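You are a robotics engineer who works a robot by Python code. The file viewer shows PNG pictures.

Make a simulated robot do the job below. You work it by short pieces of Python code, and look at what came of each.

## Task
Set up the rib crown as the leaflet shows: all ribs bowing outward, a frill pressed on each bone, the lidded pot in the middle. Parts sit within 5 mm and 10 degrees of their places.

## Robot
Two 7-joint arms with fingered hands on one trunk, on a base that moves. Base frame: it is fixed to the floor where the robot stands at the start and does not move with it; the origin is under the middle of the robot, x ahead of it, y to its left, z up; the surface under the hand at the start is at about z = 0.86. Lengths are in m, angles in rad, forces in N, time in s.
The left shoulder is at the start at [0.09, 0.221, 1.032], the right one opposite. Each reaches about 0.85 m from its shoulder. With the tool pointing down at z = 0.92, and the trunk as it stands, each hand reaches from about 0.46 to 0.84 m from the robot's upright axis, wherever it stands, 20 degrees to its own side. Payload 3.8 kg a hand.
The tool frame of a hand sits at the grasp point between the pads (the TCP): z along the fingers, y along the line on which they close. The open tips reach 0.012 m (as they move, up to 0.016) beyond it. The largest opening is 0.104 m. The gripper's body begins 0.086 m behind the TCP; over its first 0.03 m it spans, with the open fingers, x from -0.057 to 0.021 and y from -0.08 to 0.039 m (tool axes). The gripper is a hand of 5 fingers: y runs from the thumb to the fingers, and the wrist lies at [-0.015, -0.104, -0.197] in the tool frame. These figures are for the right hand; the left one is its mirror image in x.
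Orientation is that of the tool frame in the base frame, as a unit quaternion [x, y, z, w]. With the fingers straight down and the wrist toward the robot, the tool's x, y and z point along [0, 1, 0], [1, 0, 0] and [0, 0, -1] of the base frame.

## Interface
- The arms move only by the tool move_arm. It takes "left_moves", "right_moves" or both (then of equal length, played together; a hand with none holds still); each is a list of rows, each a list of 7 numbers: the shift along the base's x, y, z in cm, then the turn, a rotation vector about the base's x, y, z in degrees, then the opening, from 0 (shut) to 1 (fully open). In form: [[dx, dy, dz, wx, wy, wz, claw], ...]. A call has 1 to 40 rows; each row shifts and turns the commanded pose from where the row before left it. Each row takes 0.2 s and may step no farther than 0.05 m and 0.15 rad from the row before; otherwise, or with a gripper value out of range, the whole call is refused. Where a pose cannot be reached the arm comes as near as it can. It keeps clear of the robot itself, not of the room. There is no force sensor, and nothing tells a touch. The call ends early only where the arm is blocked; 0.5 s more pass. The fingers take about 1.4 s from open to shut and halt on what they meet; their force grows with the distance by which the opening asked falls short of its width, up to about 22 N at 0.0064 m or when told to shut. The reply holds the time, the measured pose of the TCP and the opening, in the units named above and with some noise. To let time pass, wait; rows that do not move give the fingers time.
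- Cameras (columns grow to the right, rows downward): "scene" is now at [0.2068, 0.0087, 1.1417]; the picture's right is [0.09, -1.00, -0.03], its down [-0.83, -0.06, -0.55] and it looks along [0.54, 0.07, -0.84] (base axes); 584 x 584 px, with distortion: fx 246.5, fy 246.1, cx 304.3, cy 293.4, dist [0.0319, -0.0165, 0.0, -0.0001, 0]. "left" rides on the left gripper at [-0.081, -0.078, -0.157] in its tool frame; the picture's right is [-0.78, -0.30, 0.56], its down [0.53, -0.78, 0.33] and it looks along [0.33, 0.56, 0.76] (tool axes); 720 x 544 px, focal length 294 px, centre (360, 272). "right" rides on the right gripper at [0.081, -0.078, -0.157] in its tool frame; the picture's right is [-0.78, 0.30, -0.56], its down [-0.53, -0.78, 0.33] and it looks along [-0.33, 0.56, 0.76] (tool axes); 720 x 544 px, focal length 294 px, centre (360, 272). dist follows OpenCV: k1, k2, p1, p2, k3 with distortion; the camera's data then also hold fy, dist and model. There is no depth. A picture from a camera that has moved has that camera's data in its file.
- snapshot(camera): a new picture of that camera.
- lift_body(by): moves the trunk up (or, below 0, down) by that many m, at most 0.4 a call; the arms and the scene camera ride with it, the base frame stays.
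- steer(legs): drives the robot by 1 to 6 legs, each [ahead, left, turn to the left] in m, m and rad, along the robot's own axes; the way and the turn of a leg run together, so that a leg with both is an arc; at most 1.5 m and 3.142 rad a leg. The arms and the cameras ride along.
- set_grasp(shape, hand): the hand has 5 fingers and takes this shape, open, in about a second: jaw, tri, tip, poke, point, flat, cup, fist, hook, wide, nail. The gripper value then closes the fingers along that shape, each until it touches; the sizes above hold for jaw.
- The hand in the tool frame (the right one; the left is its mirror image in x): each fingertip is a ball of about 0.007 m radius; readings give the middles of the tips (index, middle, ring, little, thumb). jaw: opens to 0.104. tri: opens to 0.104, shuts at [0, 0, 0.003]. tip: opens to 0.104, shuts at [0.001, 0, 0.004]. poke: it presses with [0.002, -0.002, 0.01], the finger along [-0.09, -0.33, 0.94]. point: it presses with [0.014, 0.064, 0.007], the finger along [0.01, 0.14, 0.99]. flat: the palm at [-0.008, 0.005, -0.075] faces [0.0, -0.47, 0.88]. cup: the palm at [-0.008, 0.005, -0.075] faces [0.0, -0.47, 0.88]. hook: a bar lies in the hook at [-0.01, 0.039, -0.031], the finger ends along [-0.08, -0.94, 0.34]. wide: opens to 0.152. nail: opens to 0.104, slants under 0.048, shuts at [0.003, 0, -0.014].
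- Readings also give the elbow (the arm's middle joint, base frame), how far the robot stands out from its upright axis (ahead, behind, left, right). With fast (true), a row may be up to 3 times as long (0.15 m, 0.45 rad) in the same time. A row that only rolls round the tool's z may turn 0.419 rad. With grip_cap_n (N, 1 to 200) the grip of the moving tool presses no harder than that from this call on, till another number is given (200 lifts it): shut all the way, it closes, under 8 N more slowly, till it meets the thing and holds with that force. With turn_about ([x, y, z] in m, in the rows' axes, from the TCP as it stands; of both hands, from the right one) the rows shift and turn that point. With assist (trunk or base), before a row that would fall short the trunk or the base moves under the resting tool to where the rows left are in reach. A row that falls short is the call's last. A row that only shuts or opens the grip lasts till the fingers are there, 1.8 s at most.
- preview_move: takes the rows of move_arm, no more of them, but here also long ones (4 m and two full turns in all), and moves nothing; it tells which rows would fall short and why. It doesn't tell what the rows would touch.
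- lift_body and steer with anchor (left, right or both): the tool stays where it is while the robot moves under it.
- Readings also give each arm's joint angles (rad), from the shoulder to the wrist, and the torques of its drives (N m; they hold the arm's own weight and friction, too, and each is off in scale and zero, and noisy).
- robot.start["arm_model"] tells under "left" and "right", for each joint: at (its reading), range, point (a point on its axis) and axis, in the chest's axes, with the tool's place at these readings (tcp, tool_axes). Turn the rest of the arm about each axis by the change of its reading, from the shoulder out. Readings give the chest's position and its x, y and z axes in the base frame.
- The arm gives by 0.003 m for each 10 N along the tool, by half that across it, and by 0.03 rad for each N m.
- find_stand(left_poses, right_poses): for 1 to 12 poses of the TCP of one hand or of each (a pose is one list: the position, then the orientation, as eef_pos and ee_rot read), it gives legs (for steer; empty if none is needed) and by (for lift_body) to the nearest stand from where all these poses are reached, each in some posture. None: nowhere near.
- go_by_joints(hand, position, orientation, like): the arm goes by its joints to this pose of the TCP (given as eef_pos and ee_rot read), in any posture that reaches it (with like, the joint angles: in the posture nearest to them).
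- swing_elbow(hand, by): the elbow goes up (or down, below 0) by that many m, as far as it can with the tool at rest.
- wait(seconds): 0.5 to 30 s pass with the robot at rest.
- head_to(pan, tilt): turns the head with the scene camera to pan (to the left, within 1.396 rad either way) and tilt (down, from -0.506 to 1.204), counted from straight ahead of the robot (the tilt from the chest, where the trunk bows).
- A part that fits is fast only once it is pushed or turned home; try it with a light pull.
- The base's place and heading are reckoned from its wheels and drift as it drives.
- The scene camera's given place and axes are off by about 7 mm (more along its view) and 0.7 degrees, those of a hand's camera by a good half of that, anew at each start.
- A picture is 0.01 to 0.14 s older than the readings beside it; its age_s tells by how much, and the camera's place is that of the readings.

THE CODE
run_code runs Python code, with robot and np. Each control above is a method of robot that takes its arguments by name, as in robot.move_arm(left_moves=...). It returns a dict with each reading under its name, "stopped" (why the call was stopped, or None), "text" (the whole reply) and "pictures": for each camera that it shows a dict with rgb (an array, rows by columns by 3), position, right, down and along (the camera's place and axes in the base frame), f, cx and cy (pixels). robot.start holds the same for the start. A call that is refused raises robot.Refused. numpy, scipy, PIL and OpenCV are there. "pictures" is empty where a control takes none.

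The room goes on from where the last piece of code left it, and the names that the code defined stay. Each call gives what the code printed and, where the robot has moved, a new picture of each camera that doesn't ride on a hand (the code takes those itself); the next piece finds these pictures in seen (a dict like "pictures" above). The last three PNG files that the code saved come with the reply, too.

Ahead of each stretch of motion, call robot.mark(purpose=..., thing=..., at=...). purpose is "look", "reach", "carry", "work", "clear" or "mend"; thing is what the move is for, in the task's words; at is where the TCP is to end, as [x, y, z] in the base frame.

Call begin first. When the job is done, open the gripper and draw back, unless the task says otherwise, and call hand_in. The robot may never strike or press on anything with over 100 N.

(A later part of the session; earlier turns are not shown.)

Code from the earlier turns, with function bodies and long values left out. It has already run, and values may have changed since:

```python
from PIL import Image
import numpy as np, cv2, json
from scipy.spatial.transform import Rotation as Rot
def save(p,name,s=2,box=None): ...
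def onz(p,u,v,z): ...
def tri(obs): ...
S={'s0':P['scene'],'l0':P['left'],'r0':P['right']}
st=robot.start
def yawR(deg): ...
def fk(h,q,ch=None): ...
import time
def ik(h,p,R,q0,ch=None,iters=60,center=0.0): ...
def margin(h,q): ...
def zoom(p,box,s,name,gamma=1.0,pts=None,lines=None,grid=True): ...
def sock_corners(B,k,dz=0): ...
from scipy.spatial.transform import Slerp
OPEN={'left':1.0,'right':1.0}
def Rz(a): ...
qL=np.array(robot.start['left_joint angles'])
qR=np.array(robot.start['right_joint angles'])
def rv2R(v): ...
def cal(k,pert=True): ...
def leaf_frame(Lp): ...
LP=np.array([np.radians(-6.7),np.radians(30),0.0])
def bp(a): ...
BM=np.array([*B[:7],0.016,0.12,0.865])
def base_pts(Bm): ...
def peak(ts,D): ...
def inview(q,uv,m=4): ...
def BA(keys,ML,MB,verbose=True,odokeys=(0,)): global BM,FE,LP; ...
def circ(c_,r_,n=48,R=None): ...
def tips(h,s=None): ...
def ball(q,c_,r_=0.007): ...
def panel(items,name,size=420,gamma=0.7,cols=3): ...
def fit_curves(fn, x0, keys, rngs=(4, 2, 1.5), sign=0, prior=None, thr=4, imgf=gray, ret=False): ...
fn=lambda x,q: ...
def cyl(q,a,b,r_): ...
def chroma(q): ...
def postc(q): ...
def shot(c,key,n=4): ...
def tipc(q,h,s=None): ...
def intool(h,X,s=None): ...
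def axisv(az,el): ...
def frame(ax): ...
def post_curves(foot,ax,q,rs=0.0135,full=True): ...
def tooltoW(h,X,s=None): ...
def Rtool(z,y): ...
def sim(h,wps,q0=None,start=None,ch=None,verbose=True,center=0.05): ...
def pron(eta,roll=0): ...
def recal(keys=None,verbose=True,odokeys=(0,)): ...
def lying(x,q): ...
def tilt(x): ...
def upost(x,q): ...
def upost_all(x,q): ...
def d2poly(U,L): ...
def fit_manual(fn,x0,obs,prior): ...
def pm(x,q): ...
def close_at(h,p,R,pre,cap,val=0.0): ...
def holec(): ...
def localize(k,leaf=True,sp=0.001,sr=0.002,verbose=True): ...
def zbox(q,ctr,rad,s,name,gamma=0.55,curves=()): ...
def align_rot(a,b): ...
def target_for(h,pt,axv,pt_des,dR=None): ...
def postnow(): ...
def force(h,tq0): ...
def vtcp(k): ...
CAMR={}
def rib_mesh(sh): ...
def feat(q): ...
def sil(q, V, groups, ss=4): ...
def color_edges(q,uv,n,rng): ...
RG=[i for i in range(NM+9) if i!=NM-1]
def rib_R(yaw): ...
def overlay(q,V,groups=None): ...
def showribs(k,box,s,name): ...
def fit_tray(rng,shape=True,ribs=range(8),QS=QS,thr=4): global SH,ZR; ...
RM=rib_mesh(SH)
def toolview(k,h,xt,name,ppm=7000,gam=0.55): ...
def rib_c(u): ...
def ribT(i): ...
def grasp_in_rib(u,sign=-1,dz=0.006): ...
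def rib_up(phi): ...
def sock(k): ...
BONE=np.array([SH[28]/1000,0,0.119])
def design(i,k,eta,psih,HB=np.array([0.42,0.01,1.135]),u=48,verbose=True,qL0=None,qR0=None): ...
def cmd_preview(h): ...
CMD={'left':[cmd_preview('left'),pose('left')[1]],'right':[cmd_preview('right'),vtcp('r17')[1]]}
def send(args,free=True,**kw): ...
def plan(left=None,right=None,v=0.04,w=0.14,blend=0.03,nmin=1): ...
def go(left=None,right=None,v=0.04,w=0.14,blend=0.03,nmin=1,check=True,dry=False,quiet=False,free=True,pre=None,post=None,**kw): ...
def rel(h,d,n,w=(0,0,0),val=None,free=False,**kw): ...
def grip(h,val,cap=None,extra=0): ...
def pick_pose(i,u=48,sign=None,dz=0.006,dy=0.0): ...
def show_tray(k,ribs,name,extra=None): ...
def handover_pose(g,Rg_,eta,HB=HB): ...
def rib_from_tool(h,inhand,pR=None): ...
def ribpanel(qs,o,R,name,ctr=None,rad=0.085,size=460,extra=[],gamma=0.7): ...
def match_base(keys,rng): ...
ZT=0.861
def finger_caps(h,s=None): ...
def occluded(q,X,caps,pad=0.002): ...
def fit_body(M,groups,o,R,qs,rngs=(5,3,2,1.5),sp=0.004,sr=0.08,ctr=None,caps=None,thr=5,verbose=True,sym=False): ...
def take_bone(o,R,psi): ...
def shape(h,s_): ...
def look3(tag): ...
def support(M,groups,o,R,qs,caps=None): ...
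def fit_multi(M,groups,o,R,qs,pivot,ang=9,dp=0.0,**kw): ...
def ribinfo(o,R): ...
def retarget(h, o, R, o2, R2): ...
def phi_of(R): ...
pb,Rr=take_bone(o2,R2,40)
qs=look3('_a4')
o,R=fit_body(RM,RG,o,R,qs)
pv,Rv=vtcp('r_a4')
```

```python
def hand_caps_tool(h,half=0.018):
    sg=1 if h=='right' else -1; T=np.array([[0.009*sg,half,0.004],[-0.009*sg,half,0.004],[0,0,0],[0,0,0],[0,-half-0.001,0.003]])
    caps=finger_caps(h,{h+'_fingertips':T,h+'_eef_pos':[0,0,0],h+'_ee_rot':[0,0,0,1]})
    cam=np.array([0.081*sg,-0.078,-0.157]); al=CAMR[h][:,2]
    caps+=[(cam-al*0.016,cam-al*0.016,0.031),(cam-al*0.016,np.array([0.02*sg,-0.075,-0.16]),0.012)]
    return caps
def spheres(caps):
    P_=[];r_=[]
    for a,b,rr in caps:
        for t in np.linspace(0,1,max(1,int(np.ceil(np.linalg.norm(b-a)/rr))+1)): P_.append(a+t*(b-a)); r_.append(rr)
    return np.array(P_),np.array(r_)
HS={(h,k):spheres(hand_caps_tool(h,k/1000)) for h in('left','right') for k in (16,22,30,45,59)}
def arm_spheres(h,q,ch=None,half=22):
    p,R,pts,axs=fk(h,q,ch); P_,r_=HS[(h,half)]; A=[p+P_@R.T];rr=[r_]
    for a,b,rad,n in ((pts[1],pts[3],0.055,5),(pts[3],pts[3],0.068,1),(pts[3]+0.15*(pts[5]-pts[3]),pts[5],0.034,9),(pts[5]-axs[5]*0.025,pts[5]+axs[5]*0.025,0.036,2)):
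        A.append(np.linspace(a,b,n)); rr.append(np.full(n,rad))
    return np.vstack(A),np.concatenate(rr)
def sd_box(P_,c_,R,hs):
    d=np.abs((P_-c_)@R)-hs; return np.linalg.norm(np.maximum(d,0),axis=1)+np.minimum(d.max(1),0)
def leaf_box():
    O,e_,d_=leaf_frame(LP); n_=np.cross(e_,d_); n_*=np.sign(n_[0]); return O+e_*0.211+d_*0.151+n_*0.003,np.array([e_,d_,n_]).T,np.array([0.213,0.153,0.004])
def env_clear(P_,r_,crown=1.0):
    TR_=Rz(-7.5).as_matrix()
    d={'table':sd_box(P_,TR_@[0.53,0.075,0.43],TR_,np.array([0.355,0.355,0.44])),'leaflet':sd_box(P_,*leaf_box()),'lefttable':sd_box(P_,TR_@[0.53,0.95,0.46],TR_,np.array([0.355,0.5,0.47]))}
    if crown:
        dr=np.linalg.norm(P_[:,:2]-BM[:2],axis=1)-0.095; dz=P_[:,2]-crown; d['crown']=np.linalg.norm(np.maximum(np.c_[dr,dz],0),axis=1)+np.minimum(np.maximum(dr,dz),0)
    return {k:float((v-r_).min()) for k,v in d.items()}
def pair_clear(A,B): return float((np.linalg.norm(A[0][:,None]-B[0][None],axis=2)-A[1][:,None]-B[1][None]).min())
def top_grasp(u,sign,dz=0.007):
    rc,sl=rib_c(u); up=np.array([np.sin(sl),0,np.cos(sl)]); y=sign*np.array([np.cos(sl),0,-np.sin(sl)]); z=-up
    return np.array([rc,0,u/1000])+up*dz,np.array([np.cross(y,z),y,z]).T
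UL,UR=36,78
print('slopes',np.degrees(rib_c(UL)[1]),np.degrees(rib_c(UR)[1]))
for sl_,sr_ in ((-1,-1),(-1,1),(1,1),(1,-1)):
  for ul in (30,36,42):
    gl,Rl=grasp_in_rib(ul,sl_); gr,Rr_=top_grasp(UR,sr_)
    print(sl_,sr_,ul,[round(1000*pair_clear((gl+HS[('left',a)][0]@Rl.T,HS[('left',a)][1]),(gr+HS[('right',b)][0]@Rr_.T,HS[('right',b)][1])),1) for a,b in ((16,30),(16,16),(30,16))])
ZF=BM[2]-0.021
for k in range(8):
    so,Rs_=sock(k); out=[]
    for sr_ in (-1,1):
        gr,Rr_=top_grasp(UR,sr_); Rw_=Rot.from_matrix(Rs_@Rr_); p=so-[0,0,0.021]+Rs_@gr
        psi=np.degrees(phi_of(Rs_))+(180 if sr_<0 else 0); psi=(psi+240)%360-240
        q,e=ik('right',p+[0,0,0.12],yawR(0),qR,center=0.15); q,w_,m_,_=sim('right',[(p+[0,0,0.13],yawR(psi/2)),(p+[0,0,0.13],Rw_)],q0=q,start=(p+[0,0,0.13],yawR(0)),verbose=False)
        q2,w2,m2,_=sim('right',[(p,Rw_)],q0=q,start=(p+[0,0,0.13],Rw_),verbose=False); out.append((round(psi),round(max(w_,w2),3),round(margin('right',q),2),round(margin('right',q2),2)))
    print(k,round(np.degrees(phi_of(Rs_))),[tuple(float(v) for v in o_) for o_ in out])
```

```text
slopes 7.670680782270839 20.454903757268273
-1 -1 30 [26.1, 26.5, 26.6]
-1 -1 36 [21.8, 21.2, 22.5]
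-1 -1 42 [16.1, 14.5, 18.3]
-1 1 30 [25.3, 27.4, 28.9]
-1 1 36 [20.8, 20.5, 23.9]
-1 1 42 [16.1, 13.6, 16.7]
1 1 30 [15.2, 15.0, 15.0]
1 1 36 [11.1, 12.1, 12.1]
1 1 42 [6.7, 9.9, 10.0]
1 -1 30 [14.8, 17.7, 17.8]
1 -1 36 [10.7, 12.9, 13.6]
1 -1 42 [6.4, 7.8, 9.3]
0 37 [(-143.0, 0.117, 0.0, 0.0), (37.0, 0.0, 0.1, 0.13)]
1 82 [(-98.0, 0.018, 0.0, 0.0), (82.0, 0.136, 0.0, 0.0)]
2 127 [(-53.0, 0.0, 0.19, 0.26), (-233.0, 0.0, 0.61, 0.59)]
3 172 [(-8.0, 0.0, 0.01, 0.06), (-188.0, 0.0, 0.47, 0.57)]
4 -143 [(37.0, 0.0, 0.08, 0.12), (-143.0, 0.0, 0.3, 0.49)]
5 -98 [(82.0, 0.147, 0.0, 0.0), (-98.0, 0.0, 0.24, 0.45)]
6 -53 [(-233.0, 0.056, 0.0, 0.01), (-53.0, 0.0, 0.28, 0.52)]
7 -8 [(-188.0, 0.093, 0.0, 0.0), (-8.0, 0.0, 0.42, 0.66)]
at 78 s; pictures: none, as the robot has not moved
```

```python
def top_grasp(u,sign,gam=0,dz=0.007):
    # gam>0 leans the hand toward its index side
    rc,sl=rib_c(u); up=np.array([np.sin(sl),0,np.cos(sl)]); y=sign*np.array([np.cos(sl),0,-np.sin(sl)]); z=-up
    R=np.array([np.cross(y,z),y,z]).T@rv2R([0,-np.radians(gam),0]); return np.array([rc,0,u/1000])-R[:,2]*dz,R
def place_pose(k,sr_,gam=0,up=0.0):
    so,Rs_=sock(k); gr,Rr_=top_grasp(UR,sr_,gam); return so+[0,0,up-0.021]+Rs_@gr,Rot.from_matrix(Rs_@Rr_)
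def place_q(k,sr_,gam=0,verbose=True):
    p,Rw_=place_pose(k,sr_,gam); psi=np.degrees(phi_of(sock(k)[1]))+(180 if sr_<0 else 0); psi=(psi+240)%360-240; pu=p+[0,0,0.13]
    q,e=ik('right',pu,yawR(0),qR,center=0.15); q,w_,m_,_=sim('right',[(pu,yawR(psi/2)),(pu,Rw_)],q0=q,start=(pu,yawR(0)),verbose=False)
    q2,w2,m2,_=sim('right',[(p,Rw_)],q0=q,start=(pu,Rw_),verbose=False); ec=env_clear(*arm_spheres('right',q2),crown=0)
    if verbose: print(k,sr_,gam,'psi',round(psi),'err',round(max(w_,w2),3),'m',round(margin('right',q),2),round(margin('right',q2),2),q2.round(1),'leaf',round(ec['leaflet'],3))
    return q,q2
for a in [(1,-1,-12),(1,-1,0),(1,-1,15),(1,-1,30),(0,1,-12),(0,1,0),(0,1,15),(3,-1,-12),(3,-1,15),(3,1,0),(4,-1,-12),(4,-1,15),(4,1,0),(2,-1,-12),(2,-1,0)]: place_q(*a)
print(robot.preview_move(right_moves=[[*(100*(place_pose(1,-1)[0]-CMD['right'][0])),*np.degrees((place_pose(1,-1)[1]*CMD['right'][1].inv()).as_rotvec()),0]])['text'])
```

```text
1 -1 -12 psi -98 err 0.0 m 0.0 0.01 [ 1.9 -0.4 -2.3  1.  -1.4  2.  -0.3] leaf 0.156
1 -1 0 psi -98 err 0.018 m 0.0 0.0 [ 1.8 -0.4 -2.3  0.8 -1.3  2.  -0.5] leaf 0.136
1 -1 15 psi -98 err 0.047 m 0.0 0.0 [ 1.9 -0.4 -2.6  0.7 -0.9  2.  -0.8] leaf 0.097
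1 -1 30 psi -98 err 0.087 m 0.0 0.0 [ 1.9 -0.4 -2.6  0.7 -0.9  2.  -0.8] leaf 0.092
0 1 -12 psi 37 err 0.0 m 0.09 0.08 [ 1.6  0.4 -1.5  1.3 -1.5  1.3 -2.9] leaf 0.077
0 1 0 psi 37 err 0.0 m 0.1 0.13 [ 1.7  0.4 -1.6  1.4 -1.6  1.2 -2.9] leaf 0.083
0 1 15 psi 37 err 0.0 m 0.11 0.22 [ 1.8  0.4 -1.8  1.5 -1.8  1.2 -2.8] leaf 0.085
3 -1 -12 psi -8 err 0.02 m 0.0 0.0 [ 2.   0.7 -2.3  2.5 -2.9  1.4 -0.9] leaf 0.205
3 -1 15 psi -8 err 0.0 m 0.15 0.2 [ 2.1  0.3 -2.2  2.3 -2.3  1.7 -0.9] leaf 0.21
3 1 0 psi -188 err 0.0 m 0.47 0.57 [ 2.   0.5 -2.   1.8 -1.1  1.4  1.2] leaf 0.211
4 -1 -12 psi 37 err 0.0 m 0.05 0.05 [ 1.3  1.4 -1.5  2.3 -1.8  0.3 -2.9] leaf 0.189
4 -1 15 psi 37 err 0.012 m 0.0 0.01 [ 0.5  1.3 -0.8  2.5 -2.8  0.9 -2.5] leaf 0.194
4 1 0 psi -143 err 0.0 m 0.3 0.49 [ 2.   0.6 -2.   1.9 -1.2  1.5  0.4] leaf 0.197
2 -1 -12 psi -53 err 0.0 m 0.22 0.33 [ 2.2 -0.1 -2.2  2.  -1.8  1.7 -0.3] leaf 0.194
2 -1 0 psi -53 err 0.0 m 0.19 0.26 [ 2.1 -0.1 -2.2  1.8 -1.7  1.7 -0.5] leaf 0.193
right hand would fall short: row 1 (row 1: the arm would meet the other arm; short by 0.013 m and 0.157 rad; no clear posture reaches the last pose from here; it does with the base 0.1 m ahead and 0.0 to the left; it does with the tool turned by [0.262, -0.035, 0.0] rad about the base axes; with assist the robot looks for a place from which the rows are in reach)
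right fingertips at the last pose, as now bent (base frame): [[0.384, -0.054, 0.954], [0.377, -0.028, 1.004], [0.361, -0.019, 1.009], [0.35, -0.015, 1.015], [0.38, -0.045, 0.952]]
at 78 s; pictures: scene
```

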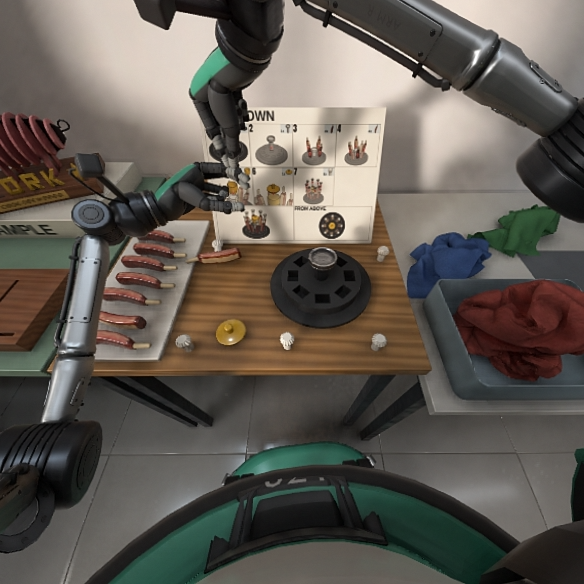

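```python
for psi in (-278,): 
    p,Rw_=place_pose(1,1); pu=p+[0,0,0.13]; q,e=ik('right',pu,yawR(0),qR,center=0.15)
    q,w_,m_,_=sim('right',[(pu,yawR(-90)),(pu,yawR(-180)),(pu,Rw_)],q0=q,start=(pu,yawR(0))); sim('right',[(p,Rw_)],q0=q,start=(pu,Rw_))
rng_=np.random.default_rng(0)
qLp,_=ik('left',*pick_pose(4),qL,center=0.15); qRn,_=ik('right',[0.37,-0.13,1.1],yawR(-60),qR,center=0.15)
def eval_ho(x,sl_,sr_,seedL,seedR,ul=UL,Rref=None):
    Rr_=rv2R(x[3:]); c_=x[:3]; o=c_-Rr_@np.array([0.005,0,0.06])
    gl,Rl=grasp_in_rib(ul,sl_); gr,Rt=top_grasp(UR,sr_)
    ql,el=ik('left',o+Rr_@gl,Rr_@Rl,seedL,center=0.2,iters=24); qr,er=ik('right',o+Rr_@gr,Rr_@Rt,seedR,center=0.2,iters=24)
    A=arm_spheres('left',ql);B_=arm_spheres('right',qr); ec=min(min(env_clear(*A).values()),min(env_clear(*B_).values()))
    nL=len(HS[('left',22)][1]); pc=pair_clear((A[0][nL-12:],A[1][nL-12:]),(B_[0][nL-12:],B_[1][nL-12:]))
    ml=min(margin('left',ql),abs(ql[5])); mr=min(margin('right',qr),abs(qr[5]))
    dl=Rot.from_matrix(Rr_@Rl)*pick_pose(4)[1].inv(); tiltc=np.arccos(np.clip(Rr_[2,2],-1,1)); 
    dr=(Rot.from_matrix(Rr_@Rt)*Rref.inv()).magnitude()
    cost=100*(el+er)+3*max(0,0.45-ml)+3*max(0,0.45-mr)+30*max(0,0.05-ec)+30*max(0,0.05-pc)+0.25*dl.magnitude()+0.25*dr+0.1*tiltc+1.0*np.linalg.norm(c_-[0.4,0.03,1.08])
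    return cost,dict(o=o,R=Rr_,ql=ql,qr=qr,ml=ml,mr=mr,ec=ec,pc=pc,dl=np.degrees(dl.magnitude()),dr=np.degrees(dr),tilt=np.degrees(tiltc),err=el+er)
def search_ho(sl_,sr_,phi0,Rref,n=350,ul=UL):
    x=np.r_[0.41,0.02,1.08,Rot.from_matrix(rib_up(np.radians(phi0))).as_rotvec()]; c0,d0=eval_ho(x,sl_,sr_,qLp,qRn,ul,Rref)
    for i in range(n):
        s_=1.0*(1-i/n)+0.1; xn=np.r_[x[:3]+rng_.normal(0,0.025*s_,3),(Rot.from_rotvec(rng_.normal(0,0.22*s_,3))*Rot.from_rotvec(x[3:])).as_rotvec()]
        c1,d1=eval_ho(xn,sl_,sr_,d0['ql'],d0['qr'],ul,Rref)
        if c1<c0: x,c0,d0=xn,c1,d1
    print(sl_,sr_,'cost',round(c0,2),'c',x[:3].round(3),'u',d0['R'][:,2].round(2),'r',d0['R'][:,0].round(2),{k:round(float(v),2) for k,v in d0.items() if np.ndim(v)==0},'\n   ql',d0['ql'].round(1),'qr',d0['qr'].round(1)); return d0
t0=time.time(); HO={}
HO[(-1,-1)]=search_ho(-1,-1,150,place_pose(2,-1)[1])
HO[(-1,1)]=search_ho(-1,1,215,place_pose(5,1)[1])
HO[(1,1)]=search_ho(1,1,-110,place_pose(7,1)[1],ul=32)
HO[(1,-1)]=search_ho(1,-1,-150,place_pose(2,-1)[1],ul=32)
print(time.time()-t0)
```

```text
right n 35 worst 0.0111 minmargin 0.0 q [ 2.23  0.3  -2.05  1.39 -0.82  1.18  2.55] elbow [ 0.17 -0.32  1.34]
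right n 4 worst 0.0 minmargin 0.41 q [ 2.01  0.3  -2.1   1.45 -1.01  0.97  2.59] elbow [ 0.19 -0.32  1.28]
-1 -1 cost 0.47 c [0.4   0.03  1.081] u [-0.08 -0.34  0.94] r [-0.83  0.55  0.13] {'ml': 0.64, 'mr': 0.48, 'ec': 0.07, 'pc': 0.08, 'dl': 72.53, 'dr': 27.44, 'tilt': 20.62, 'err': 0.0} 
   ql [ 0.8  0.5 -0.4  1.4  1.9 -1.4  0.2] qr [ 2.3  0.1 -1.9  1.8 -1.9  1.5 -0.7]
-1 1 cost 0.77 c [0.408 0.036 1.076] u [-0.12 -0.31  0.94] r [-0.98  0.21 -0.06] {'ml': 0.46, 'mr': 0.55, 'ec': 0.09, 'pc': 0.14, 'dl': 71.05, 'dr': 95.3, 'tilt': 19.35, 'err': 0.0} 
   ql [ 1.7  1.1 -1.9  1.7  0.3  0.5  2.3] qr [ 1.9  0.2 -1.6  1.2 -1.   1.5  1.2]
1 1 cost 1.2 c [0.428 0.056 1.105] u [-0.03 -0.46  0.89] r [-0.48 -0.77 -0.42] {'ml': 0.45, 'mr': 0.45, 'ec': 0.1, 'pc': 0.13, 'dl': 140.03, 'dr': 113.42, 'tilt': 27.51, 'err': 0.0} 
   ql [ 1.5  1.2 -1.4  2.1 -1.2  0.5  0.8] qr [ 2.   0.2 -1.7  1.1 -1.   1.6 -0.2]
1 -1 cost 0.98 c [0.399 0.03  1.08 ] u [0.43 0.01 0.9 ] r [-0.87 -0.27  0.41] {'ml': 0.55, 'mr': 0.75, 'ec': 0.06, 'pc': 0.18, 'dl': 141.25, 'dr': 72.67, 'tilt': 25.26, 'err': 0.0} 
   ql [ 1.2  0.8 -1.3  1.3 -0.1  1.5  0.2] qr [ 2.   0.3 -1.6  1.6 -1.7  1.2 -2.1]
38.604289293289185
at 78 s; pictures: none, as the robot has not moved
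```

```python
sq,rq=cal('s_a4'),cal('r_a4')
Xt,e_=tri([(sq,186.3,261.3),(rq,396/1.6,394/1.6)]); print('tip',Xt,e_)
Xf=onz(sq,238.5,252.5,0.875); print('foot',Xf)
dv=Xt-Xf; yaw=np.arctan2(dv[1],dv[0])+np.arctan2(0.0217,0.128); print(np.degrees(yaw),np.linalg.norm(dv))
R=rib_R(yaw); o=np.array([*Xf[:2],0.875])
o,R=fit_multi(RM,RG,o,R,[sq,rq],[0,0,0],ang=5); print(o,R.round(2)); ribpanel([sq,rq],o,R,'a.png',size=650); FALL=(o,R)
print('lowest',(RM.reshape(-1,3)@R.T+o)[:,2].min())
print('frill head',onz(sq,217,244,0.874),'tube',onz(sq,217.5,250,0.871))
```

```text
tip [0.4798159  0.1894319  0.87220228] [array([ 0.3, -0. ]), array([-0.2, -0.4])]
foot [0.49163694 0.06282108 0.875     ]
104.95590716716659 0.12719223859812928
  shift mm [-0.3 -0.   0.4] rot deg [ 0.2 -1.1  0. ] [(73, 0.18), (34, 0.21)]
  support 0.48
[0.49174279 0.06043373 0.87999556] [[ 0.95  0.13 -0.29]
 [ 0.3  -0.01  0.96]
 [ 0.12 -0.99 -0.05]]
lowest 0.862758289699636
frill head [0.53243823 0.119199   0.874     ] tube [0.51247341 0.11742826 0.871     ]
at 78 s; pictures: a.png
```

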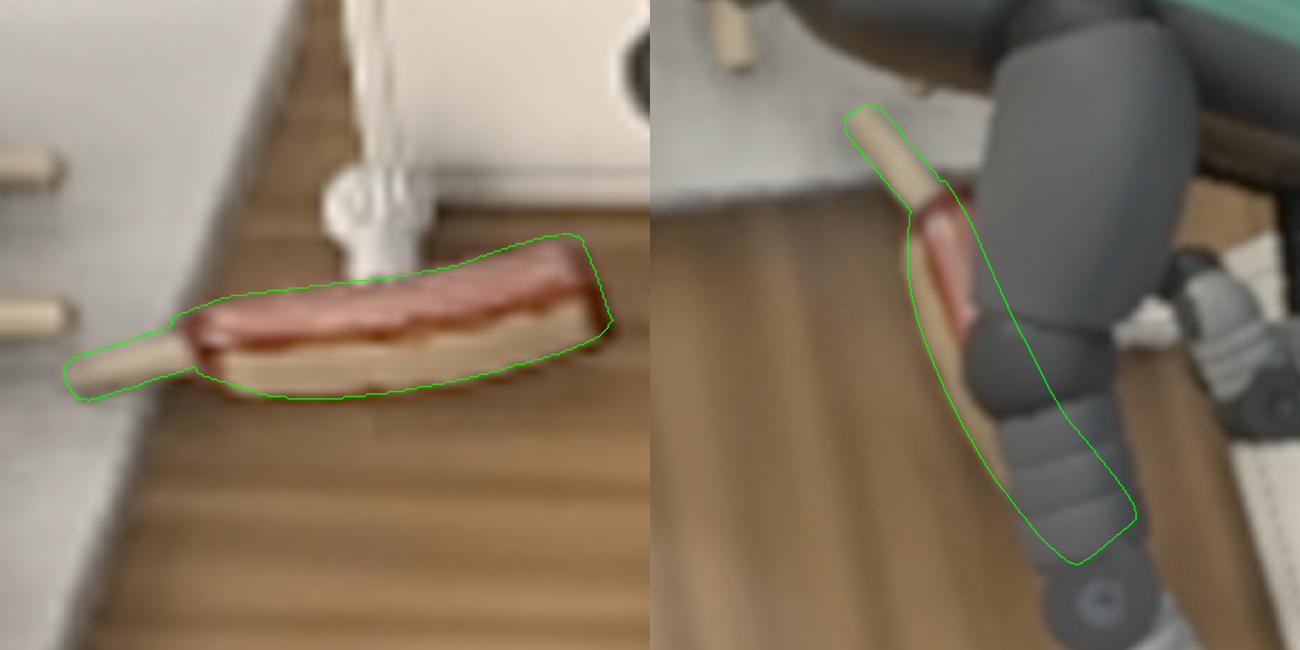

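```python
def pick_from(o,R,u,sign,dz=0.006,dy=0.0):
    g,Rg_=grasp_in_rib(u,sign,dz); Rw=R@Rg_; return o+R@g+Rw[:,1]*dy,Rot.from_matrix(Rw)
def flat(o,R,z): 
    return np.array([o[0],o[1],z]),rib_R(np.arctan2(R[1,2],R[0,2]))
oF,RF=flat(*FALL,ZT+0.0145); gp,Rw=pick_from(oF,RF,25,1); print(gp)
def ho_rib(c_,phi,lean):
    R=rv2R(np.radians([lean[0],lean[1],0]))@rib_up(np.radians(phi)); return np.array(c_)-R@[0.005,0,0.06],R
def top_pose(o,R,sr_=1,gam=0,back=0.0):
    gr,Rt=top_grasp(UR,sr_,gam); Rw_=R@Rt; return o+R@gr-Rw_[:,2]*back,Rot.from_matrix(Rw_)
def slerp(a,b,t): return Slerp([0,1],Rot.concatenate([a,b]))(t)
q1,_,_,e1=sim('left',[([0.45,0.10,1.03],slerp(CMD['left'][1],Rw,0.5)),(gp+[0,0,0.06],Rw),(gp,Rw)]); print(env_clear(*arm_spheres('left',q1,half=22),crown=0.955))
for phi,lean,c_ in ((-120,(15,0),[0.43,0.04,1.10]),(-125,(20,0),[0.43,0.04,1.10]),(-130,(10,10),[0.42,0.03,1.10])):
    oH,RHr=ho_rib(c_,phi,lean); pH,RH=pick_from(oH,RHr,25,1); pT,RT=top_pose(oH,RHr)
    q2,_,_,e2=sim('left',[(gp+[0,0,0.07],Rw),(pH,RH)],q0=q1,start=e1)
    q3,_,_,e3=sim('right',[([0.40,-0.12,1.22],yawR(-40)),top_pose(oH,RHr,back=0.09),(pT,RT)])
    A=arm_spheres('left',q2);B_=arm_spheres('right',q3); print({k:round(v,3) for k,v in env_clear(*A,crown=0.955).items()},{k:round(v,3) for k,v in env_clear(*B_,crown=0.955).items()},round(pair_clear(A,B_),3))
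    sim('right',[top_pose(oH,RHr,back=0.03),place_pose(7,1,0,0.13),place_pose(7,1)],q0=q3,start=e3); print()
```

```text
[0.48453481 0.08437243 0.8815    ]
left n 12 worst 0.0 minmargin 0.42 q [ 0.91  0.46 -0.9   1.58  0.32 -1.48  1.06] elbow [0.14 0.3  1.03]
{'table': -0.005060152129078892, 'leaflet': 0.02737652405822217, 'lefttable': 0.11322215399351496, 'crown': 0.06726264409476251}
left n 22 worst 0.0 minmargin 0.34 q [ 1.94  1.17 -2.08  2.01 -0.02  0.31 -0.2 ] elbow [0.07 0.45 1.22]
right n 23 worst 0.0 minmargin 0.15 q [ 2.12 -0.02 -1.92  0.9  -0.88  1.69 -0.24] elbow [ 0.18 -0.22  1.32]
{'table': 0.129, 'leaflet': 0.181, 'lefttable': 0.17, 'crown': 0.113} {'table': 0.225, 'leaflet': 0.207, 'lefttable': 0.391, 'crown': 0.145} 0.019
right n 18 worst 0.0 minmargin 0.28 q [ 1.82  0.5  -1.85  1.42 -1.66  1.24 -2.09] elbow [ 0.18 -0.37  1.23]

left n 22 worst 0.0 minmargin 0.13 q [ 2.23  1.06 -2.37  1.94  0.09  0.43 -0.24] elbow [0.08 0.43 1.27]
right n 24 worst 0.0 minmargin 0.16 q [ 2.11  0.05 -1.89  0.97 -0.84  1.63 -0.16] elbow [ 0.19 -0.24  1.32]
{'table': 0.149, 'leaflet': 0.181, 'lefttable': 0.169, 'crown': 0.117} {'table': 0.222, 'leaflet': 0.203, 'lefttable': 0.394, 'crown': 0.143} 0.019
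right n 19 worst 0.0 minmargin 0.31 q [ 1.82  0.5  -1.85  1.42 -1.66  1.24 -2.09] elbow [ 0.18 -0.37  1.23]

left n 21 worst 0.0 minmargin 0.36 q [ 1.82  1.14 -1.93  1.89 -0.08  0.58  0.04] elbow [0.09 0.44 1.21]
right n 24 worst 0.0099 minmargin 0.0 q [ 2.06 -0.35 -2.41  0.32 -0.4   2.01 -0.34] elbow [ 0.18 -0.14  1.28]
{'table': 0.129, 'leaflet': 0.187, 'lefttable': 0.172, 'crown': 0.11} {'table': 0.229, 'leaflet': 0.19, 'lefttable': 0.398, 'crown': 0.15} 0.019
right n 19 worst 0.0009 minmargin 0.0 q [ 1.83  0.5  -1.87  1.42 -1.64  1.23 -2.09] elbow [ 0.18 -0.37  1.24]
at 78 s; pictures: none, as the robot has not moved
```

```python
robot.mark(purpose='mend',thing='rib',at=[float(v) for v in gp])
go(left=[([0.45,0.09,1.03],slerp(CMD['left'][1],Rw,0.4),0.42),(gp+[0,0,0.10],Rw,0.38),(gp+[0,0,0.05],Rw,0.36)],right=[([0.42,-0.03,1.19],yawR(25),0.3),([0.41,-0.14,1.20],yawR(-45),0.5)])
shape('right','tri')
qs=look3('_b1'); o,R=fit_body(RM,RG,oF,RF,qs); print(o,R.round(2)); ribpanel(qs,o,R,'a.png'); save(S['l_b1'],'b.png',1.6)
```

```text
left n 13 err mm [-0.8 -0.7  0.1] deg [ 0.1  0.1 -0.1] w 0.0371 q [ 0.94  0.44 -0.81  1.63  0.34 -1.6   0.99]
right n 13 err mm [-0.2  0.  -1.2] deg [-0.1 -0.1  0.2] w 0.051 q [ 2.19  0.44 -1.66  1.56 -1.74  1.88 -1.4 ]
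right tri 0.0925 [[0.0096, 0.0568, 0.003], [-0.0102, 0.0533, 0.0037], [-0.0252, -0.0071, -0.0543], [-0.0366, -0.0086, -0.0617], [0.0001, -0.0581, 0.0013]] [ 0.4115 -0.1407  1.1992] [0.4086, -0.1406, 1.1987]
  shift mm [ 1.5 -1.1  1.5] rot deg [1.1 3.2 2.7] [(48, 0.16), (0, None), (72, 0.31)]
[0.49636369 0.05984613 0.87511448] [[ 0.94 -0.06 -0.34]
 [ 0.34  0.02  0.94]
 [-0.05 -1.    0.04]]
at 88 s; pictures: scene, a.png, b.png
```

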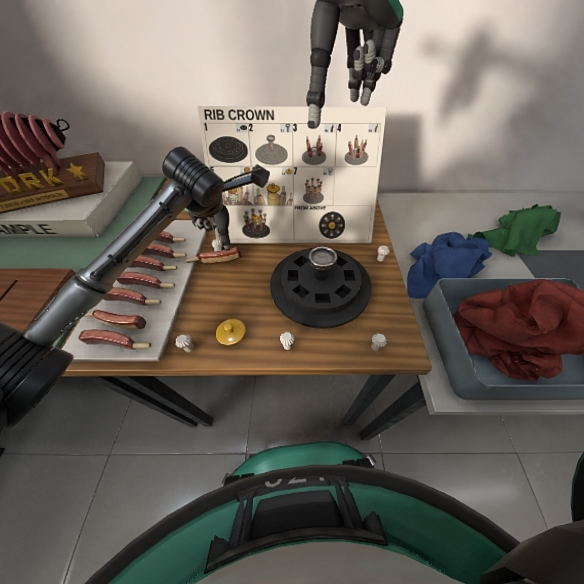

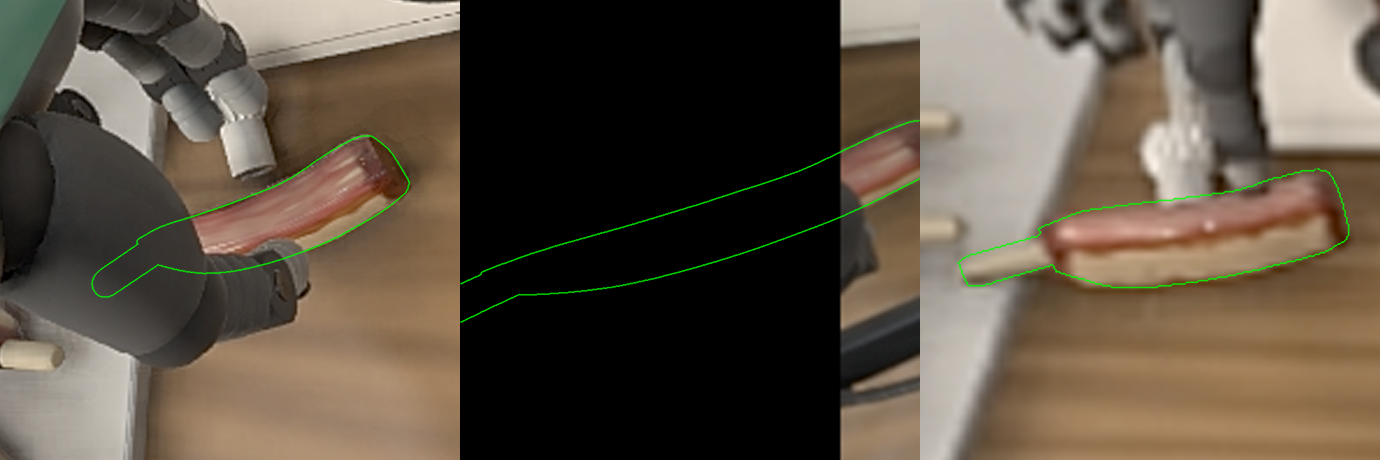

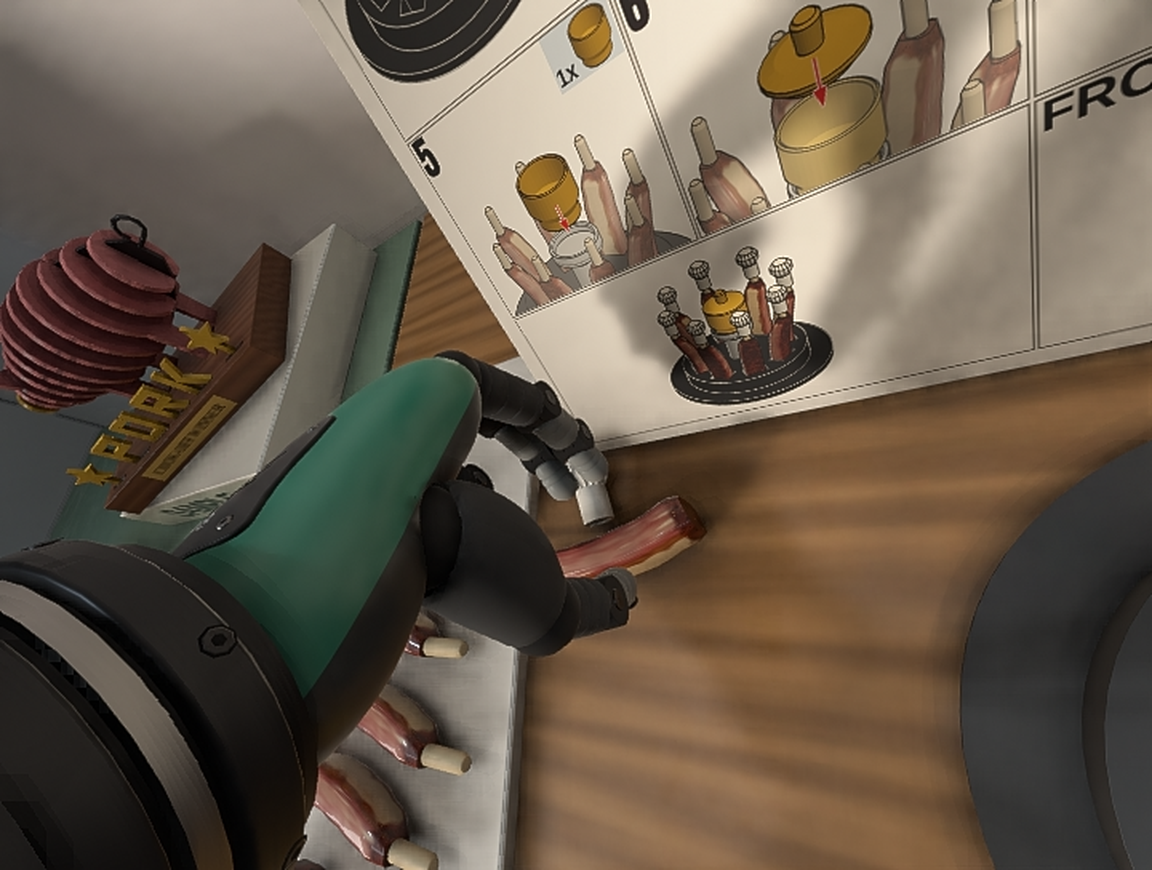

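```python
oF,RF=flat(o,R,0.876); UF=22; gp,Rw=pick_from(oF,RF,UF,1,dz=0.006); print(gp)
go(left=[(gp+[0,0,0.025],Rw,0.36),(gp,Rw,0.36)],v=0.009)
shot('left','l_b2'); grip('left',0,200); shot('left','l_b3')
inL=(lambda p,Rt:(Rt.inv().apply(oF-p),Rt.as_matrix().T@RF))(gp,Rw)
oH,RHr=ho_rib([0.43,0.04,1.10],-125,(10,0)); pH,RH=pick_from(oH,RHr,UF,1)
wl=[(gp+[0,0,0.05],Rw,0),([0.45,0.075,1.0],slerp(Rw,yawR(-90),0.7),0),(pH,RH,0)]
wr=[([0.42,-0.13,1.22],yawR(-90),0.7),(*top_pose(oH,RHr,back=0.085),0.5)]
sim('left',wl); sim('right',wr); go(left=wl,right=wr,dry=True)
Image.fromarray(np.hstack([ribpanel([cal(k)],oF,RF,None,size=600) for k in ('l_b2','l_b3')])).save('a.png')
```

```text
[0.48899694 0.08057618 0.882     ]
left n 7 err mm [ 1.  -0.5 -1.3] deg [-0.  -0.3  0.2] w 0.0371 q [ 0.88  0.4  -0.85  1.54  0.25 -1.52  1.07]
left grip 0 w 0.0126 tips [[-0.008, 0.014, 0.0049], [0.008, 0.0149, 0.004], [-0.0001, -0.0161, 0.0025]] None
left n 25 worst 0.0 minmargin 0.41 q [ 0.5   0.79 -0.35  1.91  1.9  -0.88 -2.54] elbow [0.05 0.39 1.01]
right n 12 worst 0.0 minmargin 0.0 q [ 2.29 -0.03 -2.01  0.85 -0.75  1.86 -0.21] elbow [ 0.16 -0.22  1.36]
PREVIEW 26 every row is in reach
left
at 97 s; pictures: scene, a.png
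```

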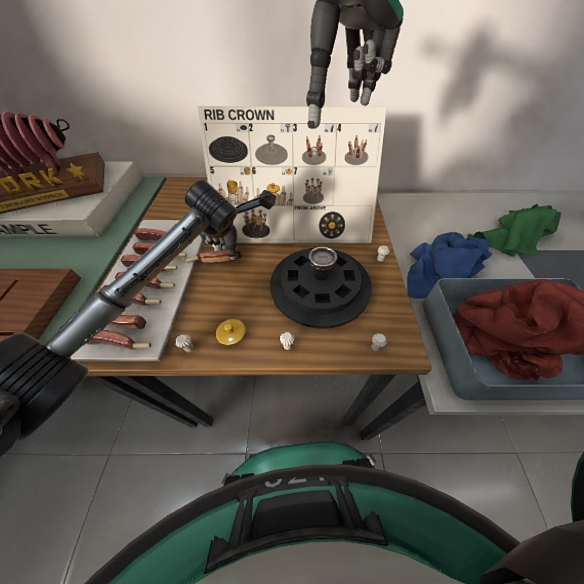

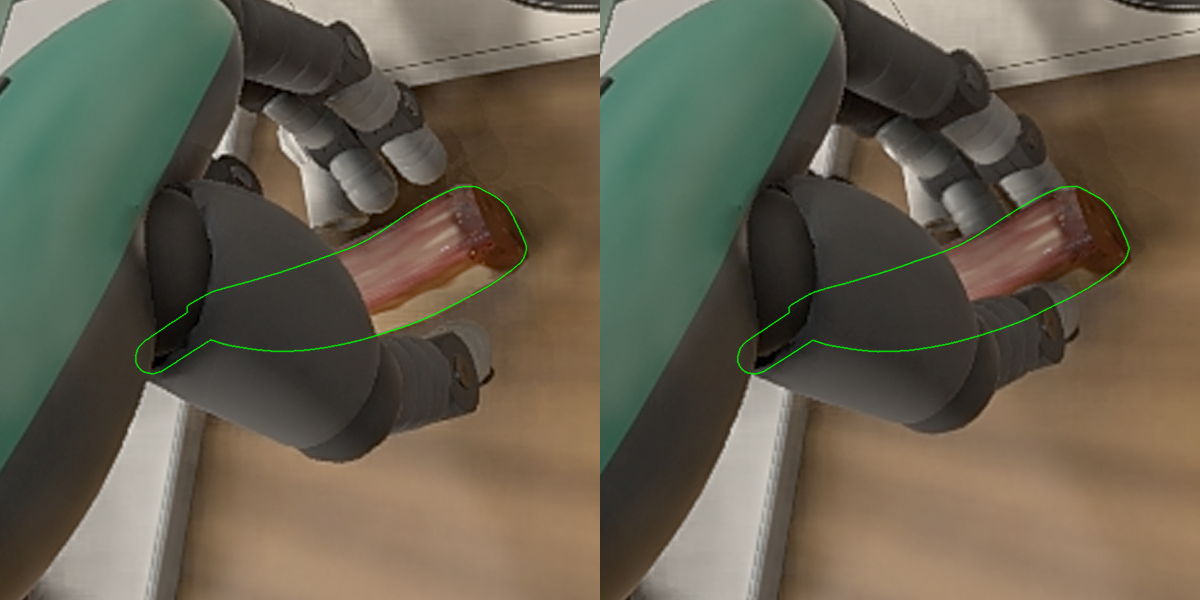

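```python
RS=(np.array([[rib_c(u)[0],0,u/1000] for u in range(10,95,12)]+[[BONE[0],0,z] for z in (0.103,0.113,0.123)]),np.array([0.016]*8+[0.006]*3))
def half_of(val): return min((16,22,30,45,59),key=lambda k:abs(k-(7.5+52*val)))
def check(pl,held=None,crown=1.0,skip=0):
    n=len(list(pl.values())[0][1]); worst={}; qq={h:np.array(st[h+'_joint angles']) for h in('left','right')}
    for i in range(1+skip,n):
        A={}
        for h in qq:
            val=OPEN[h]
            if h in pl: y=pl[h][1][i]; qq[h],e=ik(h,y[:3],Rot.from_quat(y[3:7]),qq[h],center=0.05,iters=14); val=y[7]
            A[h]=arm_spheres(h,qq[h],half=half_of(max(val,0.2)))
            if held and h in held:
                p,R=fk(h,qq[h])[:2]; o_,R_=held[h]; sp=held.get('shape',RS); W=(p+(sp[0]@R_.T+o_)@R.T,sp[1]); A[h]=(np.vstack([A[h][0],W[0]]),np.r_[A[h][1],W[1]])
            if h in pl:
                for k,v in env_clear(*A[h],crown=crown).items(): 
                    if v<worst.get(h[0]+':'+k,(9,))[0]: worst[h[0]+':'+k]=(round(v,3),i)
        v=pair_clear(A['left'],A['right'])
        if v<worst.get('pair',(9,))[0]: worst['pair']=(round(v,3),i)
    print('  clear',{k:v for k,v in worst.items() if v[0]<0.06},'n',n-1); return worst
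def look3(tag,cams=('left','right','scene'),n=2):
    for c_ in cams: shot(c_,c_[0]+tag,n)
    return [localize(c_[0]+tag,verbose=False) for c_ in cams]
w_=check(plan(wl,wr,v=0.035),{'left':inL},crown=0.955,skip=2)
if w_['pair'][0]>0.012:
    go(left=wl,right=wr,v=0.035,check=False)
    qs=look3('_b4'); o,R=fit_multi(RM,RG,*rib_from_tool('left',inL),qs,[0,0,0.022],ang=6); ribinfo(o,R); ribpanel(qs,o,R,'a.png'); print(st['left_fingertips'])
```

```text
clear {'l:table': (0.049, 3), 'pair': (0.031, 26)} n 26
left n 26 err mm [0.7 0.  0.4] deg [-0.1 -0.4 -0. ] w 0.0122 q [ 0.49  0.78 -0.34  1.91  1.89 -0.89 -2.54]
right n 26 err mm [-1.8  2.4  0.1] deg [ 0.1  0.2 -0.2] w 0.0524 q [ 2.25 -0.01 -1.91  0.85 -0.84  1.89 -0.17]
  shift mm [0.1 0.  0. ] rot deg [-0.1 -0.1  0.3] [(31, 0.3), (78, 0.28), (75, 0.39)]
  support 0.46
  bone [0.4183 0.0154 1.1536] foot [0.4364 0.0546 1.0406] tilt deg [ -2.9 -10.3] phi -123.9
[[-0.0098, 0.0129, 0.004], [0.0083, 0.0144, 0.0036], [0.0258, -0.0036, -0.0665], [0.0368, -0.0048, -0.0708], [-0.0009, -0.0161, 0.0032]]
at 105 s; pictures: scene, a.png
```

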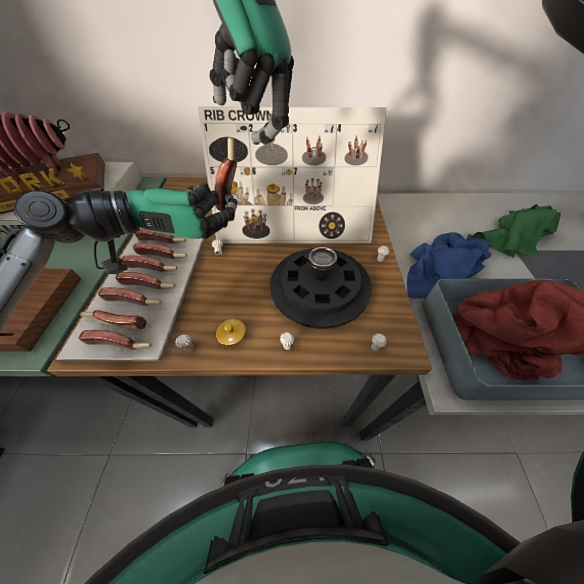

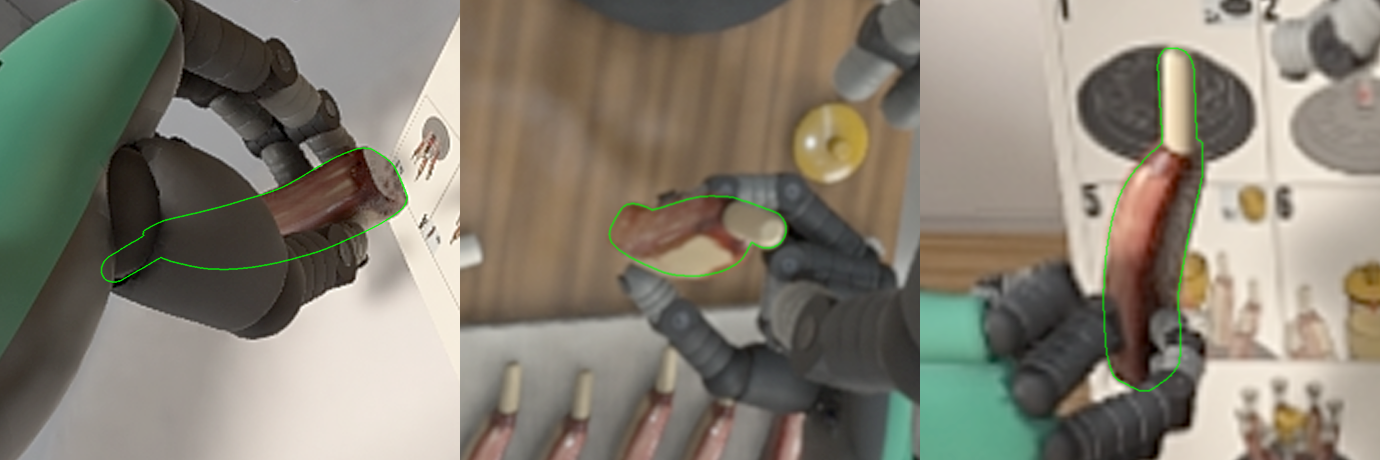

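```python
def right_take(o,R,gam=0):
    pT,RT=top_pose(o,R,1,gam); M=RT.as_matrix(); pT=pT+M[:,1]*0.001
    go(right=[(pT-M[:,2]*0.062-M[:,1]*0.002,RT,0.5),(pT-M[:,2]*0.02,RT,0.5),(pT,RT,0.46)],v=0.013,blend=0.015); return pT,RT
pT,RT=right_take(o,R)
shot('right','r_b5',2); im1=ribpanel([localize('r_b5',verbose=False)],o,R,None,ctr=pT,rad=0.06)
grip('right',0,200)
qs=look3('_b6'); o,R=fit_body(RM,RG,o,R,qs); ribinfo(o,R); im2=ribpanel(qs,o,R,None,ctr=pT,rad=0.07,size=460)
Image.fromarray(np.vstack([np.hstack([im1,im2[:,:460]]),im2[:,460:]])).save('a.png')
```

```text
right n 8 err mm [-1.   2.3 -1.3] deg [-0.1  0.1  0.1] w 0.0472 q [ 2.09 -0.05 -1.85  0.9  -1.    1.74 -0.11]
right grip 0 w 0.0154 tips [[0.009, 0.0117, 0.0054], [-0.0096, 0.0119, 0.0031], [-0.0002, -0.0195, 0.0033]] None
  shift mm [2.  2.  0.4] rot deg [-1.6  2.1 -1. ] [(33, 0.3), (60, 0.38), (19, 0.24)]
  bone [0.4219 0.019  1.1548] foot [0.4365 0.0547 1.0402] tilt deg [-1.1 -8.7] phi -125.0
at 108 s; pictures: scene, a.png
```

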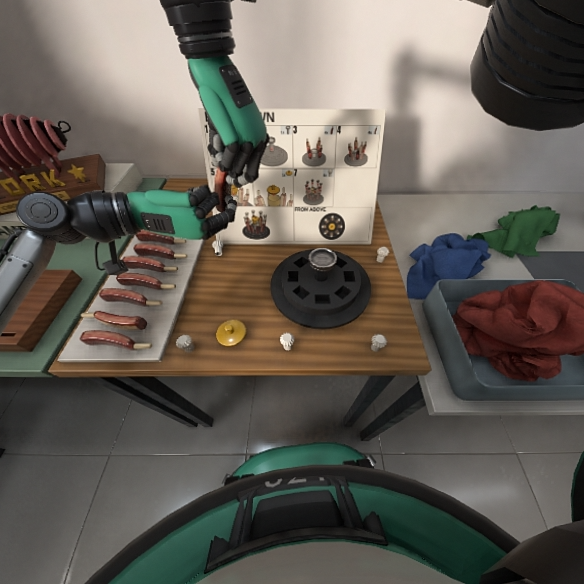

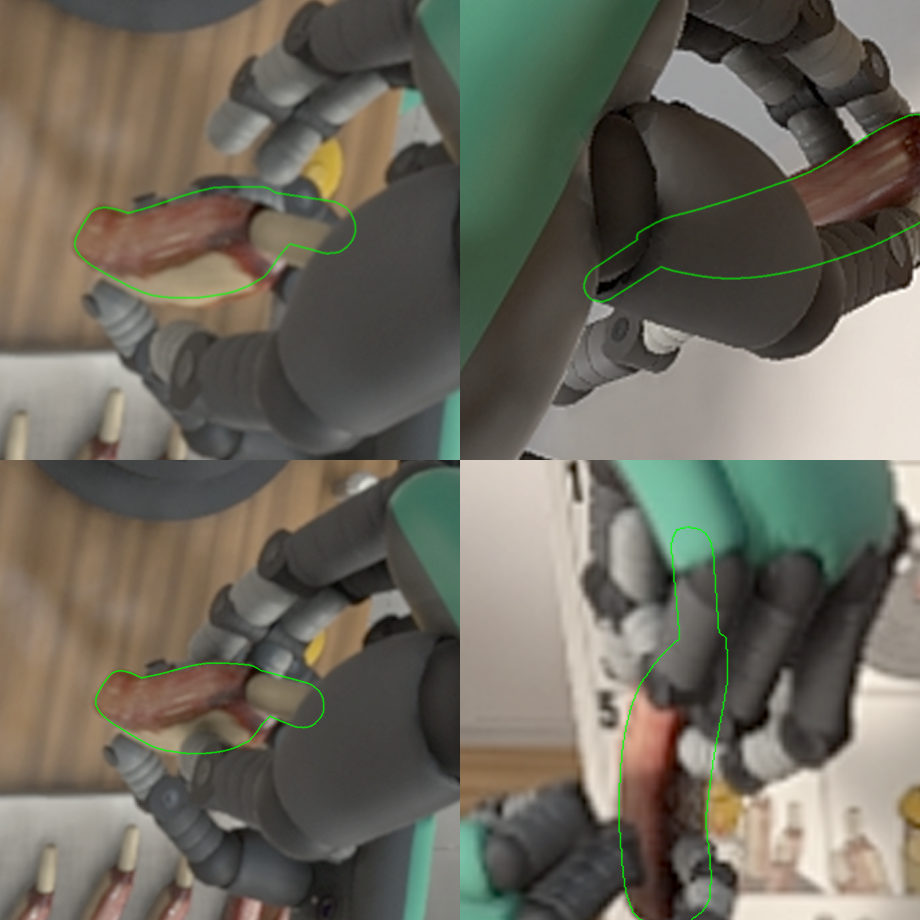

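```python
def inhand(k,o,R):
    p,Rt=vtcp(k); return Rt.inv().apply(o-p),Rt.as_matrix().T@R
def tcp_for(ih,o,R):
    Rt=R@ih[1].T; return o-Rt@ih[0],Rot.from_matrix(Rt)
def above(k,ih,h_):
    so,Rs_=sock(k); return tcp_for(ih,so+[0,0,h_],Rs_)
inR=inhand('r_b6',o,R)
robot.mark(purpose='carry',thing='rib',at=[float(v) for v in above(7,inR,-0.021)[0]])
grip('left',0.5)
pL,RL=CMD['left']; zL=RL.as_matrix()[:,2]; pR,RR=CMD['right']; pA,RA=above(7,inR,0.11); pB,RB=above(7,inR,0.014)
wl=[(pL-zL*0.03,RL,0.5),(pL-zL*0.07-[0,0,0.02],RL,0.5)]
wr=[(pR+[0.005,-0.02,0.02],RR,0),(pA*0.7+0.3*pR+[0,0,0.01],slerp(RR,RA,0.7),0),(pA,RA,0),(pB,RB,0)]
check(plan(wl,wr,v=0.03),{'right':inR},crown=0,skip=2)
go(left=wl,right=wr,v=0.03)
def sockc(k): c_=sock_corners(BM,k); return np.vstack([c_,c_[:1]])
qs=look3('_b7'); o,R=fit_multi(RM,RG,*rib_from_tool('right',inR,vtcp('r_b7')),qs,[0.012,0,0.078],ang=4); ribinfo(o,R)
def sockerr(k,o,R):
    so,Rs_=sock(k); print('  in socket frame mm (r,t,u)',(Rs_.T@(o-so)*1000).round(1),'rot deg',np.degrees(Rot.from_matrix(Rs_.T@R).as_rotvec()).round(1))
sockerr(7,o,R); ribpanel(qs,o,R,'a.png',extra=[sockc(7)]); print(st['right_fingertips'])
```

```text
left grip 0.5 w 0.0524 tips [[-0.0095, 0.0327, 0.0038], [0.0098, 0.0337, 0.0043], [-0.0001, -0.0343, 0.0027]] None
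  clear {'r:table': (0.032, 20), 'pair': (0.007, 3)} n 20
left n 20 err mm [-2.9  1.1  1. ] deg [-0.1 -0.1 -0.1] w 0.0524 q [ 0.15  0.91 -0.08  2.1   2.02 -0.88 -2.63]
right n 20 err mm [-1.3 -1.8  0.6] deg [ 0.1  0.3 -0.3] w 0.0109 q [ 1.87  0.49 -1.82  1.36 -1.56  1.31 -2.18]
  shift mm [ 0.  -0.1 -0.1] rot deg [-0.   0.1 -0.4] [(81, 0.19), (69, 0.33), (42, 0.82)]
  support 0.56
  bone [ 0.4577 -0.1448  1.027 ] foot [ 0.4296 -0.1326  0.91  ] tilt deg [ 3.5 -3.1] phi -15.6
  in socket frame mm (r,t,u) [-5.3  2.5 16.1] rot deg [ 2.3  4.  -7.8]
[[0.0099, 0.011, 0.0037], [-0.0109, 0.0109, 0.0043], [-0.0253, -0.0041, -0.0661], [-0.0365, -0.0053, -0.071], [-0.0009, -0.0173, 0.002]]
at 115 s; pictures: scene, a.png
```

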